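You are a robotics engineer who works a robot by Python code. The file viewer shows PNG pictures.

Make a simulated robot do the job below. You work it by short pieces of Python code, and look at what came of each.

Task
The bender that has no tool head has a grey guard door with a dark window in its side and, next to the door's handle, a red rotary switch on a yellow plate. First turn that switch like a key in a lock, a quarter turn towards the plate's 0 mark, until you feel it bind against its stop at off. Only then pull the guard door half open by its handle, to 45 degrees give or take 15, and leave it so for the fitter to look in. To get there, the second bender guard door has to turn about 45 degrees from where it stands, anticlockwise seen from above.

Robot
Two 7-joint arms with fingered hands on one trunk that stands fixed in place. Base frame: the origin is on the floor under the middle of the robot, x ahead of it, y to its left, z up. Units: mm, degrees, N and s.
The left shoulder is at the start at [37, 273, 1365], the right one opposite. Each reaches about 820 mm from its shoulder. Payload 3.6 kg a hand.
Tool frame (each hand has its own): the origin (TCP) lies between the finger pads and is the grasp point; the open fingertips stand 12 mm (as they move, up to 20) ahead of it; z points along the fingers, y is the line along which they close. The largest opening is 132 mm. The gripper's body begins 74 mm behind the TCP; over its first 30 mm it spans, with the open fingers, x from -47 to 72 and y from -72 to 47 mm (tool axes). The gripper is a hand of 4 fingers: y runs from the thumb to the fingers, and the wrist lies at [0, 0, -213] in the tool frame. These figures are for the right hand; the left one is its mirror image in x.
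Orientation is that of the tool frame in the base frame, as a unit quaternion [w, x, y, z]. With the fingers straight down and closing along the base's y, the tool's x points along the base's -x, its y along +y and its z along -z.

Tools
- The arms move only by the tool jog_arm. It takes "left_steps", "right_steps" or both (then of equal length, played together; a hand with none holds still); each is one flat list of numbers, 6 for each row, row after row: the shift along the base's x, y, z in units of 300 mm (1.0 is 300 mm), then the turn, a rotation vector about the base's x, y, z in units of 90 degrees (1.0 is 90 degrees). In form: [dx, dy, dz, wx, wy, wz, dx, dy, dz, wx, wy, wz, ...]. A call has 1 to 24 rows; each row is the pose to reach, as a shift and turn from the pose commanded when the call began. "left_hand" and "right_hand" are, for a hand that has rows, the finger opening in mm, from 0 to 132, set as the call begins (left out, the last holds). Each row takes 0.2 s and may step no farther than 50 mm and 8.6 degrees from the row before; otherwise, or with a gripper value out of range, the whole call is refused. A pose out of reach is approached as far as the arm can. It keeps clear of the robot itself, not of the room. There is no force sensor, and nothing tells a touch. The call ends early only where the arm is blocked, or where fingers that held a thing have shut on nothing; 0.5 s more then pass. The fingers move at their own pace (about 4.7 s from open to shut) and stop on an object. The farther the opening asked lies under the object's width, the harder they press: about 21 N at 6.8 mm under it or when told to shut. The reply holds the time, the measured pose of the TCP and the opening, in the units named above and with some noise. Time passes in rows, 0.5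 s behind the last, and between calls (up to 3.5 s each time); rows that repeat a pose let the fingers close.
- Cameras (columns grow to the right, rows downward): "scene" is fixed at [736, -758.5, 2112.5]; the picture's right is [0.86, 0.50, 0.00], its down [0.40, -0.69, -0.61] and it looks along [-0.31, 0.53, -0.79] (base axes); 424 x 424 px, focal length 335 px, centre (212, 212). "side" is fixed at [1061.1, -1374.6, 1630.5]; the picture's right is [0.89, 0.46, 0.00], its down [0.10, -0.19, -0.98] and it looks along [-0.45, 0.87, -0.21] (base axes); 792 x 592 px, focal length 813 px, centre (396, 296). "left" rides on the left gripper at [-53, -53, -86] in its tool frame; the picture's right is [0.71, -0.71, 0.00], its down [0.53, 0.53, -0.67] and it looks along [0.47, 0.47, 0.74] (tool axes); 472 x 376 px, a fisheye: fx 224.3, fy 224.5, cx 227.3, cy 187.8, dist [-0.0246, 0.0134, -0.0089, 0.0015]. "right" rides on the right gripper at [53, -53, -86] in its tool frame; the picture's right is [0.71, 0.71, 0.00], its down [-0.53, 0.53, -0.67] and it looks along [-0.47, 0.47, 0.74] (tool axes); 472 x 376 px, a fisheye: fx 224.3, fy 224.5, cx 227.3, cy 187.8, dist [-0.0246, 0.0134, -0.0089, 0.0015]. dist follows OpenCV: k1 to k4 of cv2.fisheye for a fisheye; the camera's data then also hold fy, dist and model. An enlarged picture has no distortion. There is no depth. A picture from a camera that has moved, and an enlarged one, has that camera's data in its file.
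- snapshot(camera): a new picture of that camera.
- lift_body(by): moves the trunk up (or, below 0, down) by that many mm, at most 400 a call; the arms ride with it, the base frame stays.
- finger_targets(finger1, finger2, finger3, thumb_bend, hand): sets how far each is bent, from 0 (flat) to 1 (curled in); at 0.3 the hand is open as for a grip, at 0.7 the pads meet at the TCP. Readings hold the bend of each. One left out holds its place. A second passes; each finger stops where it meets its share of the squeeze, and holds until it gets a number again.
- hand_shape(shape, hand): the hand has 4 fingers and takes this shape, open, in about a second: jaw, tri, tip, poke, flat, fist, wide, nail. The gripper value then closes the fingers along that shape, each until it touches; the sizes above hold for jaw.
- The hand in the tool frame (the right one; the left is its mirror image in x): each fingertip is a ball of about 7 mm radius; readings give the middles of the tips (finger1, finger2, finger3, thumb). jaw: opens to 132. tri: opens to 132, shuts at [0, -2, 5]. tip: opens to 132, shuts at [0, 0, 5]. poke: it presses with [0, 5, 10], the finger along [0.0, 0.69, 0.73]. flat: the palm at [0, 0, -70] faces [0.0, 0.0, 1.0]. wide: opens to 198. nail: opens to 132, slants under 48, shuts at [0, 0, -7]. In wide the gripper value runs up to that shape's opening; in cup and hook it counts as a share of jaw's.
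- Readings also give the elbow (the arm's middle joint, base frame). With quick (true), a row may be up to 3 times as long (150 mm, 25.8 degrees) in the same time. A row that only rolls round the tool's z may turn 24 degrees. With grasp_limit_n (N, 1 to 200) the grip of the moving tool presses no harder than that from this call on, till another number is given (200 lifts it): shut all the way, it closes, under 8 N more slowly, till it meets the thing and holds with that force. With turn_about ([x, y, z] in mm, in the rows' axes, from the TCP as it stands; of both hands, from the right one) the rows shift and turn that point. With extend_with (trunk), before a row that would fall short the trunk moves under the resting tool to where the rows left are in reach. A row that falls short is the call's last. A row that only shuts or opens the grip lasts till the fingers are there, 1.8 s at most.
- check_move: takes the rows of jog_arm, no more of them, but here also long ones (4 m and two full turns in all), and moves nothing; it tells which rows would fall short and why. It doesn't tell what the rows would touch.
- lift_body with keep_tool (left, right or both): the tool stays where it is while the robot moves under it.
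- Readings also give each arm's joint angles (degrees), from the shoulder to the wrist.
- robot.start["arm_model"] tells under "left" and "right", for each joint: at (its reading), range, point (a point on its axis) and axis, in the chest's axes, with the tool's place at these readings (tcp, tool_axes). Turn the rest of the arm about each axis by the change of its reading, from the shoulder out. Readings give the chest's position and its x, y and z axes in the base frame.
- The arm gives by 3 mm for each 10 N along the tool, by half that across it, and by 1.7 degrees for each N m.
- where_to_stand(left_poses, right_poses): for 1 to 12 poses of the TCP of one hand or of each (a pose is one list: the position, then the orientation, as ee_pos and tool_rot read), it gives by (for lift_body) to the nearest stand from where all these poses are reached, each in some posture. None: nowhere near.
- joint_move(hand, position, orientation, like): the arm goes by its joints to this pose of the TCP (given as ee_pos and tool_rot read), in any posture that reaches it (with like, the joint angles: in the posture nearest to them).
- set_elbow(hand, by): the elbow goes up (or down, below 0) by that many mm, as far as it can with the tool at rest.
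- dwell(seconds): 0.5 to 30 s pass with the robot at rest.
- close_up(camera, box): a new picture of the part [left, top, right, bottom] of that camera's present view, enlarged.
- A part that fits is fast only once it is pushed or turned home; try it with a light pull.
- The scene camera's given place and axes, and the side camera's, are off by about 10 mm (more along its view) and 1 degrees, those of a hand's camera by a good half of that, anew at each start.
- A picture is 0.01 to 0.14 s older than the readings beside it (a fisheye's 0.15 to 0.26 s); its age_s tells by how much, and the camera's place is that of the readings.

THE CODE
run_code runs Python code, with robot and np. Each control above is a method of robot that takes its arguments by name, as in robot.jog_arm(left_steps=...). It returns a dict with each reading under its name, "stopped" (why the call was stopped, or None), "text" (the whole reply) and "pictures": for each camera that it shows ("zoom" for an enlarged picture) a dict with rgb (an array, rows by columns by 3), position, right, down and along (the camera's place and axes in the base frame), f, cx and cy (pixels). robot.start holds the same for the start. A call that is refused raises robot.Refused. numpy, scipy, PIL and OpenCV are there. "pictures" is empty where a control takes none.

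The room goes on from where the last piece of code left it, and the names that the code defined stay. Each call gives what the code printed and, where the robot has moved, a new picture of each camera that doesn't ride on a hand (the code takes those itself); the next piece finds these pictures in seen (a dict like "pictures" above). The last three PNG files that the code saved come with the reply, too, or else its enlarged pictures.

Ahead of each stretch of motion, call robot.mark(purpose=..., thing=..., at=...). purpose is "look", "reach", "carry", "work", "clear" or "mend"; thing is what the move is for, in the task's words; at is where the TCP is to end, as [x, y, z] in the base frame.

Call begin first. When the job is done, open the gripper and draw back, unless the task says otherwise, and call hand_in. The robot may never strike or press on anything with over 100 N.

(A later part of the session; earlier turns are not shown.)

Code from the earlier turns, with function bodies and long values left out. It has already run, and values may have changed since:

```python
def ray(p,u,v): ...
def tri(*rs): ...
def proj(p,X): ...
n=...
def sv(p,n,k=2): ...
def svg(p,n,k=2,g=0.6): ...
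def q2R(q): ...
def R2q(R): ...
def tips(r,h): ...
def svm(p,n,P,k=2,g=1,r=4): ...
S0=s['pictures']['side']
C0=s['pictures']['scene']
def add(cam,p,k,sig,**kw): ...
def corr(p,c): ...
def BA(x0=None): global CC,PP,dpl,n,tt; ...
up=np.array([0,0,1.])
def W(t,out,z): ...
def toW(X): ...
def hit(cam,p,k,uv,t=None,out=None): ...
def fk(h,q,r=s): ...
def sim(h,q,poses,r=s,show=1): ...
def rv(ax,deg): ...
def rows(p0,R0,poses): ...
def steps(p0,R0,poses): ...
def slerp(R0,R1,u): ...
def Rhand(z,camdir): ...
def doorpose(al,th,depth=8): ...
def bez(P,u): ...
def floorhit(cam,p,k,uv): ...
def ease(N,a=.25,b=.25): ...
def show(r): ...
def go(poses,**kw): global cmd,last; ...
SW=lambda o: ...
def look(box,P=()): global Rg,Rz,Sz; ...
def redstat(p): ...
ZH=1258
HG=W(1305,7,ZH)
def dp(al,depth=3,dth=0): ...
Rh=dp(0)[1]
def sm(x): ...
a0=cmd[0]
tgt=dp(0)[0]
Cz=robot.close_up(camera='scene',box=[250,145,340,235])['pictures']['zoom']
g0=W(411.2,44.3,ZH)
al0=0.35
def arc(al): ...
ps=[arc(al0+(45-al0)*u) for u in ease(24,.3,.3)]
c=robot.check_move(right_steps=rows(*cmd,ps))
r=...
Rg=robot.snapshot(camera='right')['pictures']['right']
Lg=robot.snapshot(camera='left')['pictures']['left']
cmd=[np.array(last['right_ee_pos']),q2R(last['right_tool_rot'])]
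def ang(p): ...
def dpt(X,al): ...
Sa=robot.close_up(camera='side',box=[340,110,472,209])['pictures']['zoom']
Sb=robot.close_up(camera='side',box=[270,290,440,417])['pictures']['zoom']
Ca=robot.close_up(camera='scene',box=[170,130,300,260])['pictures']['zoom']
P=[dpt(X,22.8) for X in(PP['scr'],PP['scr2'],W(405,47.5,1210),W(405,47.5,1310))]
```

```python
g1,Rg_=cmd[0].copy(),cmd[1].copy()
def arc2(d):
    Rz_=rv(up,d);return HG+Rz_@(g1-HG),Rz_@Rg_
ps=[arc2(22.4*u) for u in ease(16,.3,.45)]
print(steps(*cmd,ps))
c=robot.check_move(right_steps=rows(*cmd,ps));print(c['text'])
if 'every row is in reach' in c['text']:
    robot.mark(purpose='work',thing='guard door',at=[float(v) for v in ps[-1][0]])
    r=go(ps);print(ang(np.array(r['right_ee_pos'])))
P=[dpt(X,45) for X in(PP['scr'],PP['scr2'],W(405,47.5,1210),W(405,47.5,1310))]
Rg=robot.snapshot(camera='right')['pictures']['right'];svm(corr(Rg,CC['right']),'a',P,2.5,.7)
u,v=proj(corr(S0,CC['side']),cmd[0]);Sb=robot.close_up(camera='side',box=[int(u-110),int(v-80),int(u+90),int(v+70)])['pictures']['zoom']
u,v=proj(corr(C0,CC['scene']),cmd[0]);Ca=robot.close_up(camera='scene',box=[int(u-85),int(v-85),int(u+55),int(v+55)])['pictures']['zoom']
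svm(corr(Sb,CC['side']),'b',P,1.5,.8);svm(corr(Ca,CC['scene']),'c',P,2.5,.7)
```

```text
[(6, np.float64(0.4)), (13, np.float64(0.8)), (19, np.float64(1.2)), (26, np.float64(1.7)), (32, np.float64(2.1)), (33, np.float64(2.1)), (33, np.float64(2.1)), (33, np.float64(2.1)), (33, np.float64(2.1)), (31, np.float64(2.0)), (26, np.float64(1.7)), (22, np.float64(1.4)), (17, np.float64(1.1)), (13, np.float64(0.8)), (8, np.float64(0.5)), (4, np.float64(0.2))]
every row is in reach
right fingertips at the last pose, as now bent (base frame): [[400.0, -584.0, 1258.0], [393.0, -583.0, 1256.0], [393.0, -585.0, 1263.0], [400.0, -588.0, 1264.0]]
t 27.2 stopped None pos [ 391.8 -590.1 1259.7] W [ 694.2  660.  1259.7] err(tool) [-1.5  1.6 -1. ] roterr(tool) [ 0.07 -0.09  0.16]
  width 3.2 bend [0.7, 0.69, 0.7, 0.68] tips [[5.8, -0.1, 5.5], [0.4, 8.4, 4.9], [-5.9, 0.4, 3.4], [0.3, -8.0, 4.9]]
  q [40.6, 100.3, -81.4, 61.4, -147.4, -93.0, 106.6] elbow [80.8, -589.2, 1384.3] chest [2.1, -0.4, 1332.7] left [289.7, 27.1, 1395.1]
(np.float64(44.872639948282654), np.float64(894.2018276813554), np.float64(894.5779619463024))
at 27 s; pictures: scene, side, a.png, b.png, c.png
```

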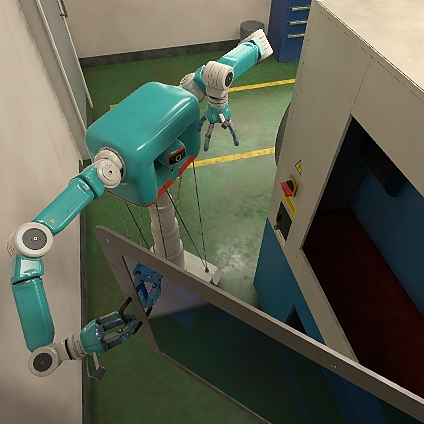

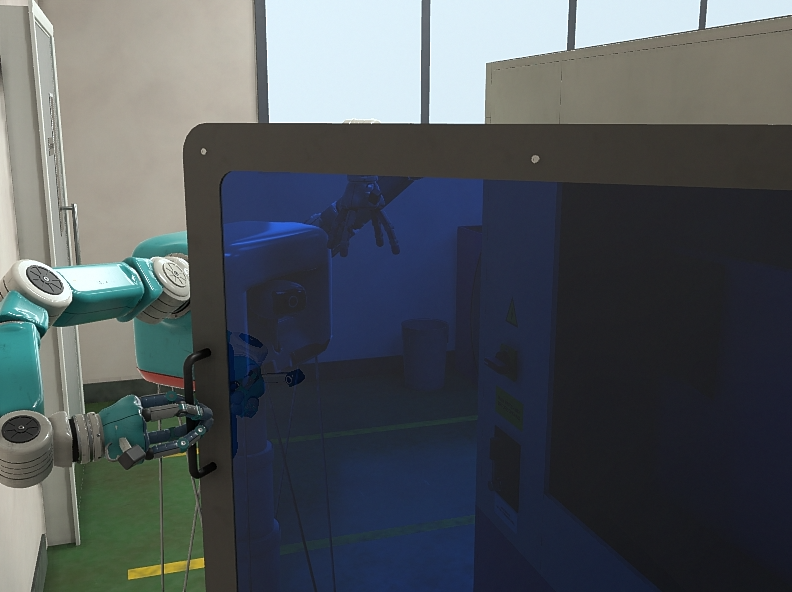

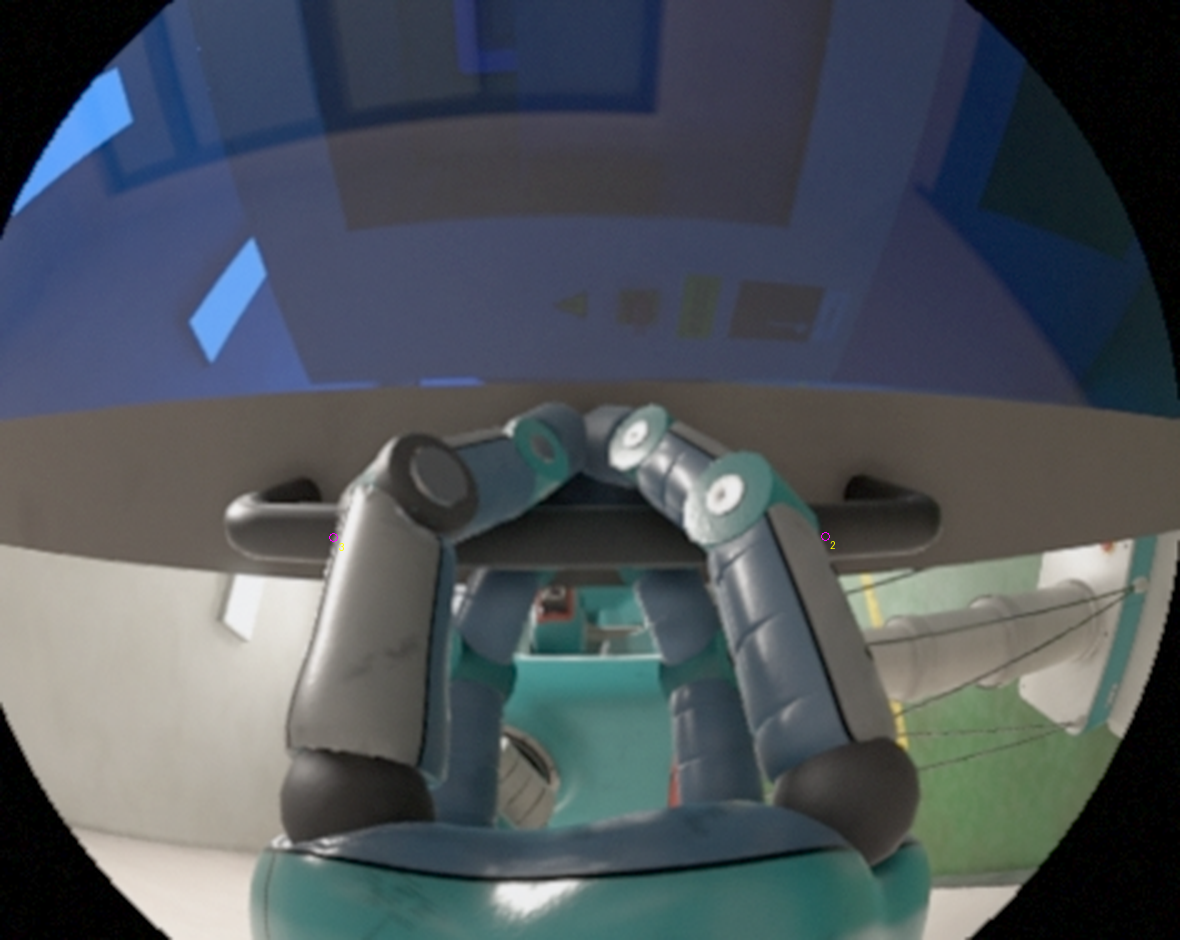

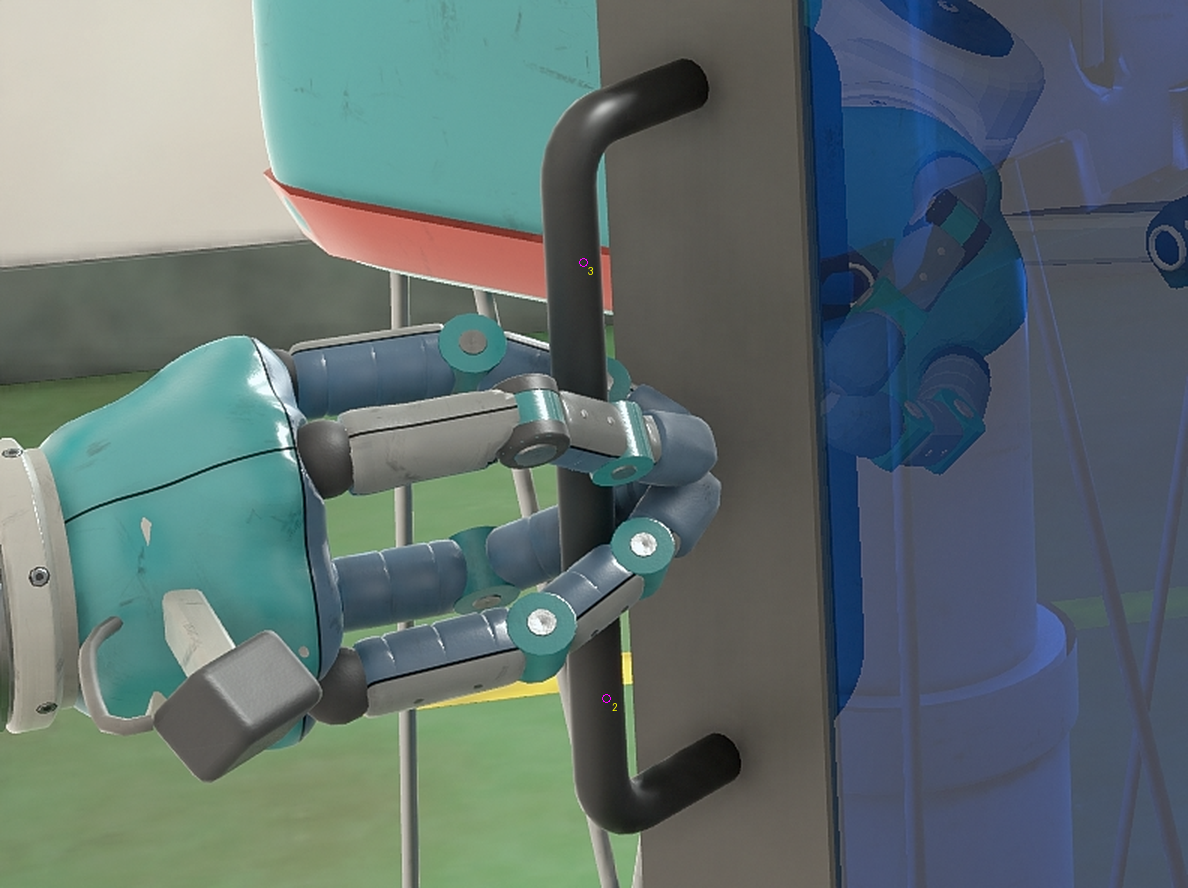

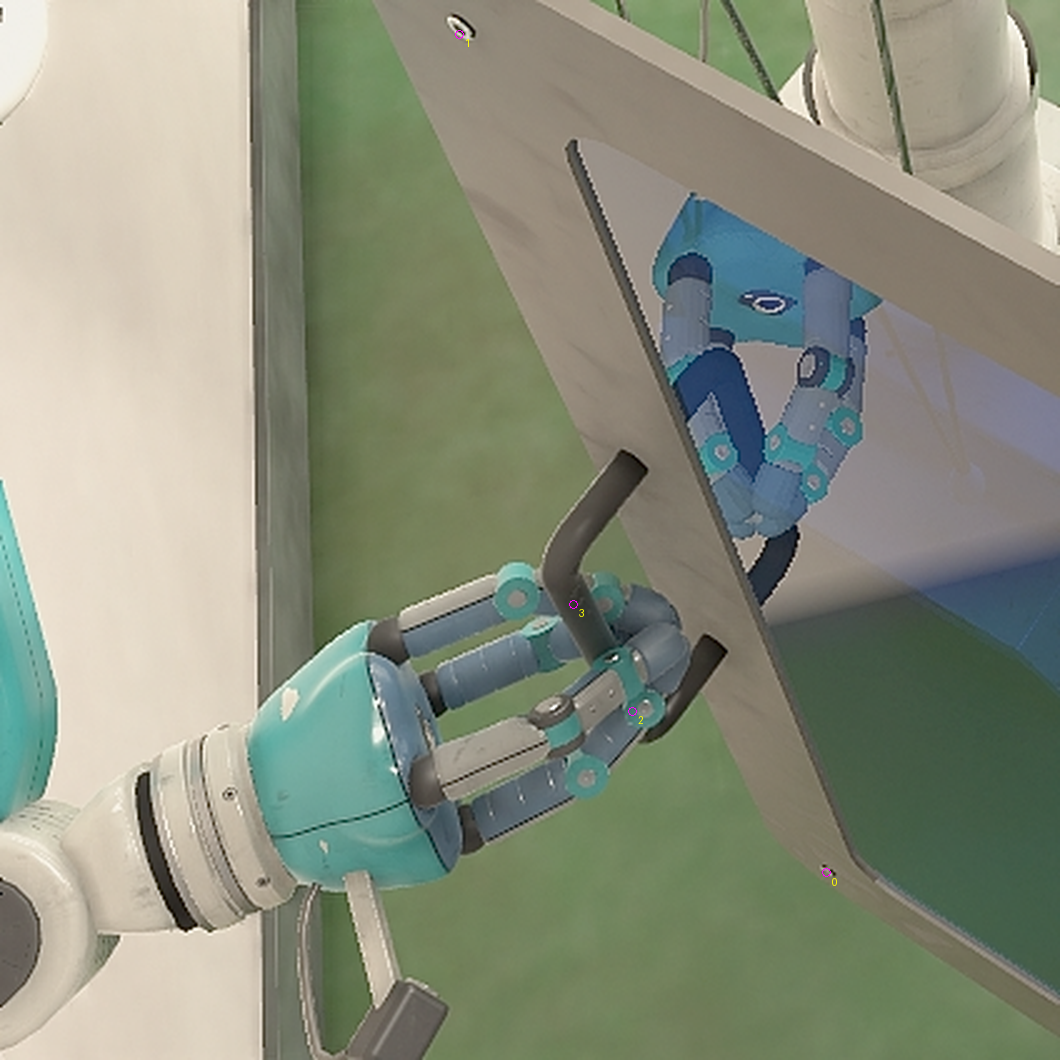

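```python
a0,Ra=cmd[0].copy(),cmd[1].copy()
end=np.array([250,-590,1260.]);Re=rv(up,-6)@Ra
ctrl=[a0,a0-Ra[:,2]*85,np.array([315,-640,1260.]),end]
us=ease(11,.3,.3)
rt=[(bez(ctrl,u),slerp(Ra,Re,sm(u))) for u in us]
print(steps(*cmd,rt))
bar=dpt(W(405,47.5,1260),45)
q=last['right_joint angles']
for p,R in rt:
    b=R.T@(bar-p);print('bar in tool: lateral',round((b[0]-b[1])/2**.5,1),'z',round(b[2],1),end=' | ')
    q=sim('right',q,[(p,R)],last);pts=fk('right',q,last)[2];print('      wall gap elbow, wrist',round(pts[3]@n+585),round(pts[5]@n+585))
c=robot.check_move(right_steps=rows(*cmd,rt));print(c['text'])
```

```text
[(7, np.float64(0.0)), (15, np.float64(0.1)), (19, np.float64(0.4)), (19, np.float64(0.8)), (16, np.float64(1.0)), (16, np.float64(1.1)), (19, np.float64(1.0)), (22, np.float64(0.8)), (21, np.float64(0.4)), (15, np.float64(0.1)), (6, np.float64(0.0))]
bar in tool: lateral -1.3 z -6.6 | 0 [ 390. -596. 1260.] [  40.  100.  -82.   59. -147.  -94.  107.] elbow [  82. -588. 1381.] wrist [ 271. -772. 1260.] 0.0
      wall gap elbow, wrist 227 230
bar in tool: lateral -0.4 z 7.9 | 0 [ 381. -608. 1260.] [  39.   99.  -82.   56. -147.  -97.  107.] elbow [  82. -589. 1378.] wrist [ 261. -783. 1260.] 0.0
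      wall gap elbow, wrist 226 215
bar in tool: lateral 2.6 z 27.0 | 0 [ 368. -621. 1260.] [  38.   99.  -83.   53. -145. -100.  107.] elbow [  80. -589. 1376.] wrist [ 246. -796. 1260.] 0.0
      wall gap elbow, wrist 225 195
bar in tool: lateral 9.0 z 44.7 | 0 [ 352. -632. 1260.] [  35.  100.  -84.   53. -143. -102.  106.] elbow [  74. -590. 1378.] wrist [ 228. -805. 1260.] 0.0
      wall gap elbow, wrist 220 176
bar in tool: lateral 18.5 z 57.3 | 0 [ 336. -636. 1260.] [  33.  103.  -85.   55. -141. -103.  104.] elbow [  64. -590. 1386.] wrist [ 209. -806. 1260.] 0.0
      wall gap elbow, wrist 213 162
bar in tool: lateral 31.4 z 66.0 | 0 [ 320. -634. 1260.] [  31.  106.  -86.   60. -140. -103.  101.] elbow [  53. -588. 1399.] wrist [ 190. -802. 1260.] 0.0
      wall gap elbow, wrist 206 151
bar in tool: lateral 48.2 z 71.9 | 0 [ 303. -627. 1260.] [  29.  109.  -87.   66. -138. -102.   97.] elbow [  40. -585. 1416.] wrist [ 170. -793. 1260.] 0.0
      wall gap elbow, wrist 199 144
bar in tool: lateral 69.0 z 75.8 | 0 [ 284. -615. 1260.] [  27.  113.  -89.   73. -137. -101.   93.] elbow [  29. -580. 1433.] wrist [ 148. -779. 1260.] 0.0
      wall gap elbow, wrist 194 138
bar in tool: lateral 89.5 z 78.0 | 0 [ 267. -603. 1260.] [  26.  117.  -91.   79. -136. -101.   89.] elbow [  20. -575. 1448.] wrist [ 130. -766. 1260.] 0.0
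      wall gap elbow, wrist 192 135
bar in tool: lateral 104.0 z 78.9 | 0 [ 255. -594. 1260.] [  25.  119.  -92.   83. -136. -101.   86.] elbow [  14. -571. 1457.] wrist [ 118. -757. 1260.] 0.0
      wall gap elbow, wrist 191 133
bar in tool: lateral 110.4 z 79.3 | 0 [ 250. -590. 1260.] [  25.  120.  -93.   85. -137. -101.   85.] elbow [  12. -569. 1461.] wrist [ 113. -753. 1260.] 0.0
      wall gap elbow, wrist 191 132
every row is in reach
right fingertips at the last pose, as now bent (base frame): [[256.0, -588.0, 1256.0], [248.0, -582.0, 1254.0], [249.0, -584.0, 1264.0], [257.0, -589.0, 1266.0]]
at 27 s; pictures: scene, side
```

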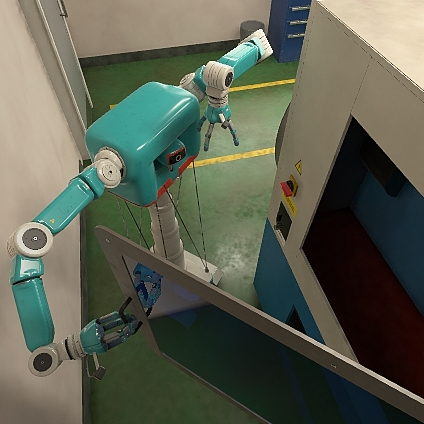

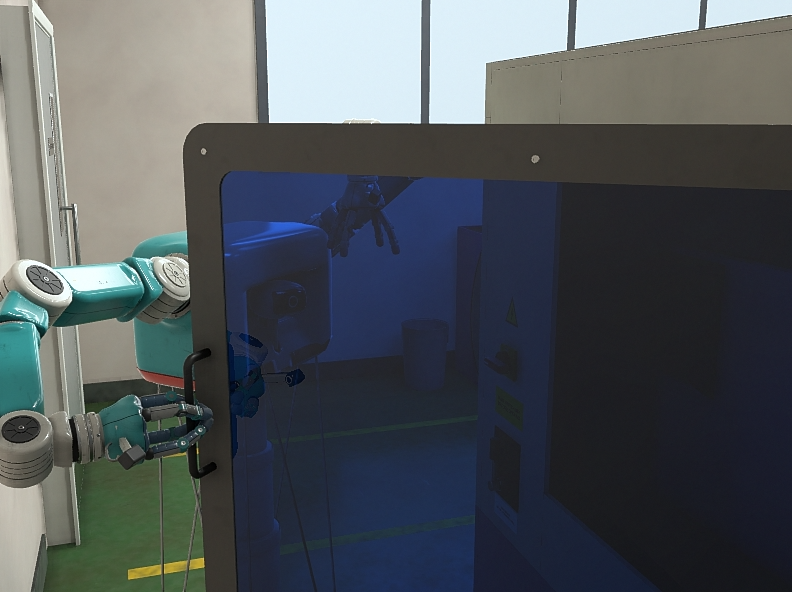

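```python
robot.mark(purpose='clear',thing='guard door handle',at=[float(v) for v in end])
r=go([(cmd[0],cmd[1])],right_hand=46)
if r['right_gripper_width']>34:
    r=go(rt,right_hand=90)
P=[dpt(X,45) for X in(PP['scr'],PP['scr2'],W(405,47.5,1210),W(405,47.5,1310))]
Ca=robot.close_up(camera='scene',box=[0,200,200,400])['pictures']['zoom'];svm(corr(Ca,CC['scene']),'a',P,2.5,.7)
La=robot.close_up(camera='left',box=[10,10,140,90])['pictures']['zoom'];svm(La,'b',[],2,.9)
Sb=robot.close_up(camera='side',box=[100,110,300,260])['pictures']['zoom'];svm(corr(Sb,CC['side']),'c',[dpt(PP['scr2'],a) for a in(43,44,45,46,47)],1.2,.8)
```

```text
t 28.3 stopped None pos [ 391.3 -590.3 1260.2] W [ 693.9  660.5 1260.2] err(tool) [-2.   1.5 -1.4] roterr(tool) [0.07 0.11 0.15]
  width 47.6 bend [0.55, 0.55, 0.56, 0.55] tips [[30.3, 0.2, 6.4], [0.2, 30.4, 5.7], [-29.6, 0.1, 4.4], [1.0, -30.0, 4.7]]
  q [40.6, 100.5, -81.4, 61.6, -147.4, -92.8, 106.7] elbow [80.6, -589.3, 1385.9] chest [2.0, -0.2, 1332.8] left [289.5, 27.2, 1395.1]
t 31.4 stopped None pos [ 249.1 -589.3 1260.9] W [ 592.6  760.3 1260.9] err(tool) [-1.4  0.2 -0. ] roterr(tool) [-0.05 -0.1   0.22]
  width 88.5 bend [0.43, 0.43, 0.43, 0.44] tips [[50.7, 0.2, 5.9], [-0.9, 51.9, 6.3], [-51.6, 0.3, 4.9], [-0.6, -51.8, 4.7]]
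  q [31.9, 119.8, -98.0, 84.6, -138.0, -100.2, 86.1] elbow [5.7, -569.9, 1462.0] chest [1.5, -0.3, 1334.3] left [289.3, 27.3, 1395.1]
at 31 s; pictures: scene, side, a.png, b.png, c.png
```

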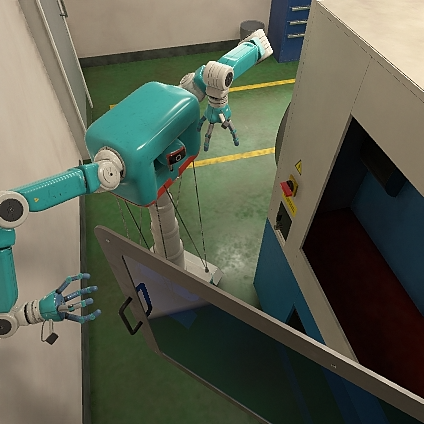

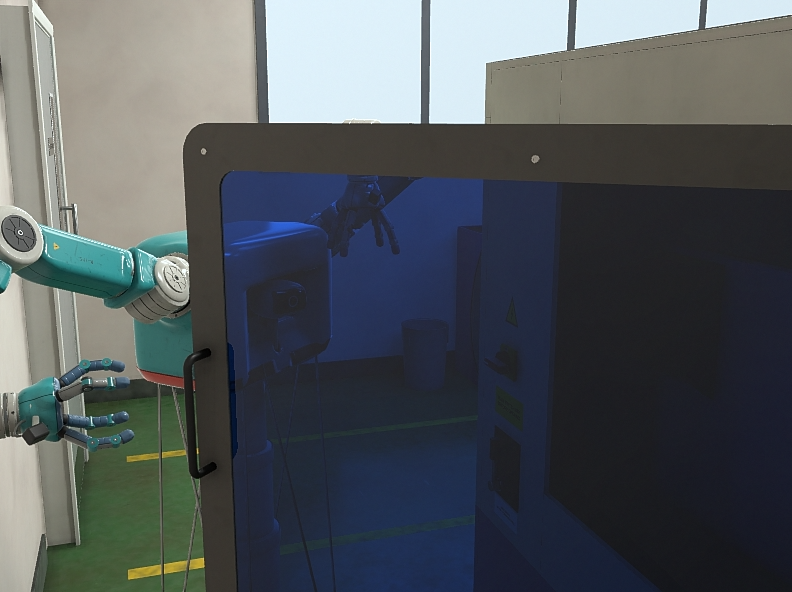

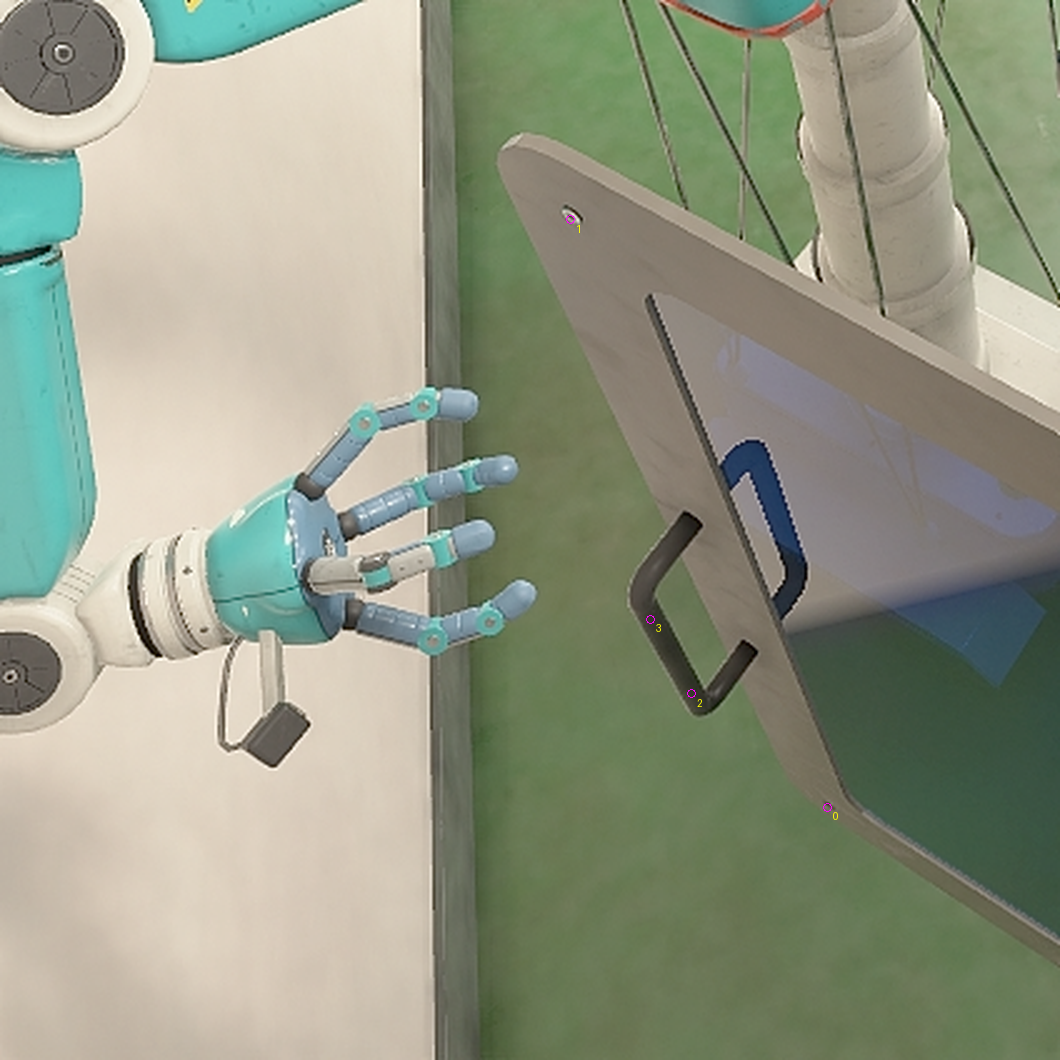

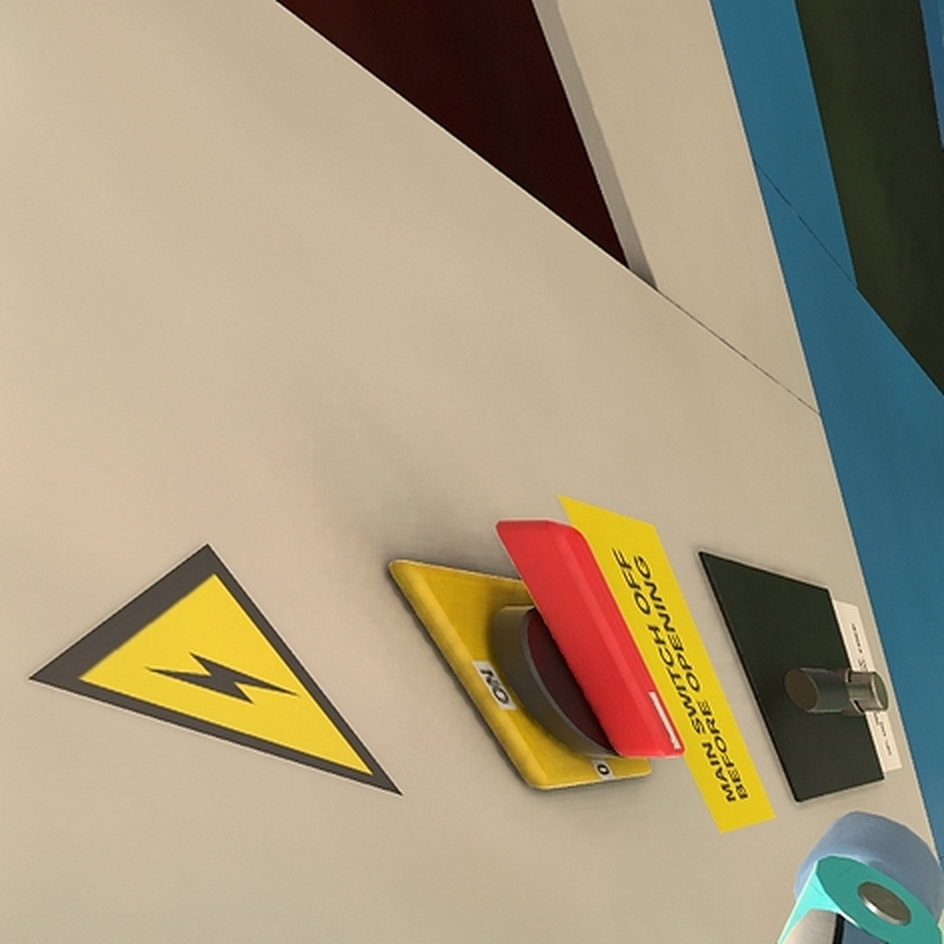

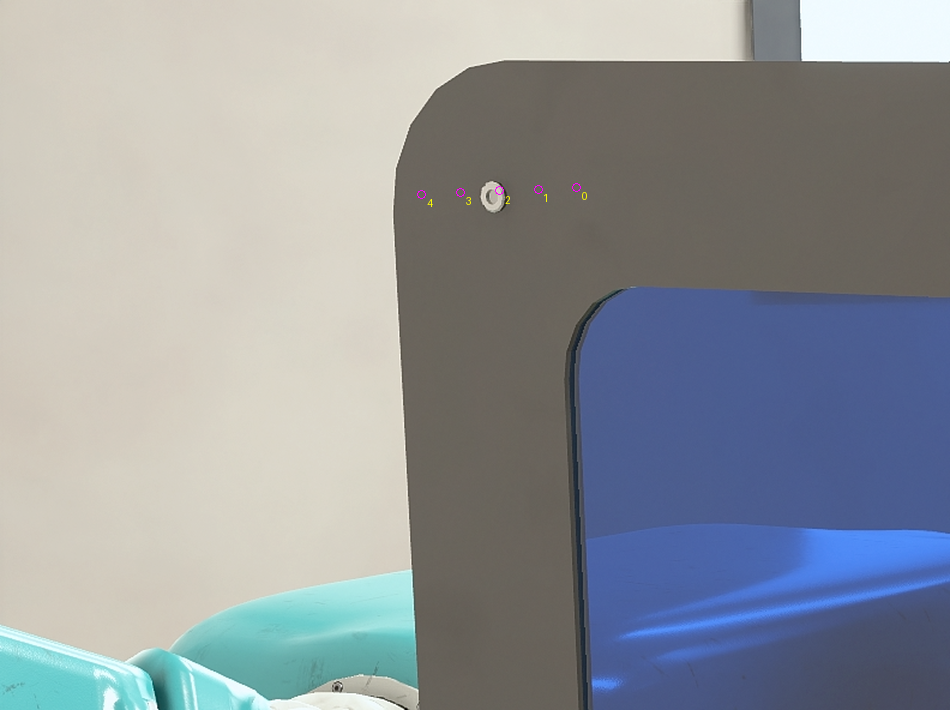

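Request:
hand_in()

```text
Handed in.
```

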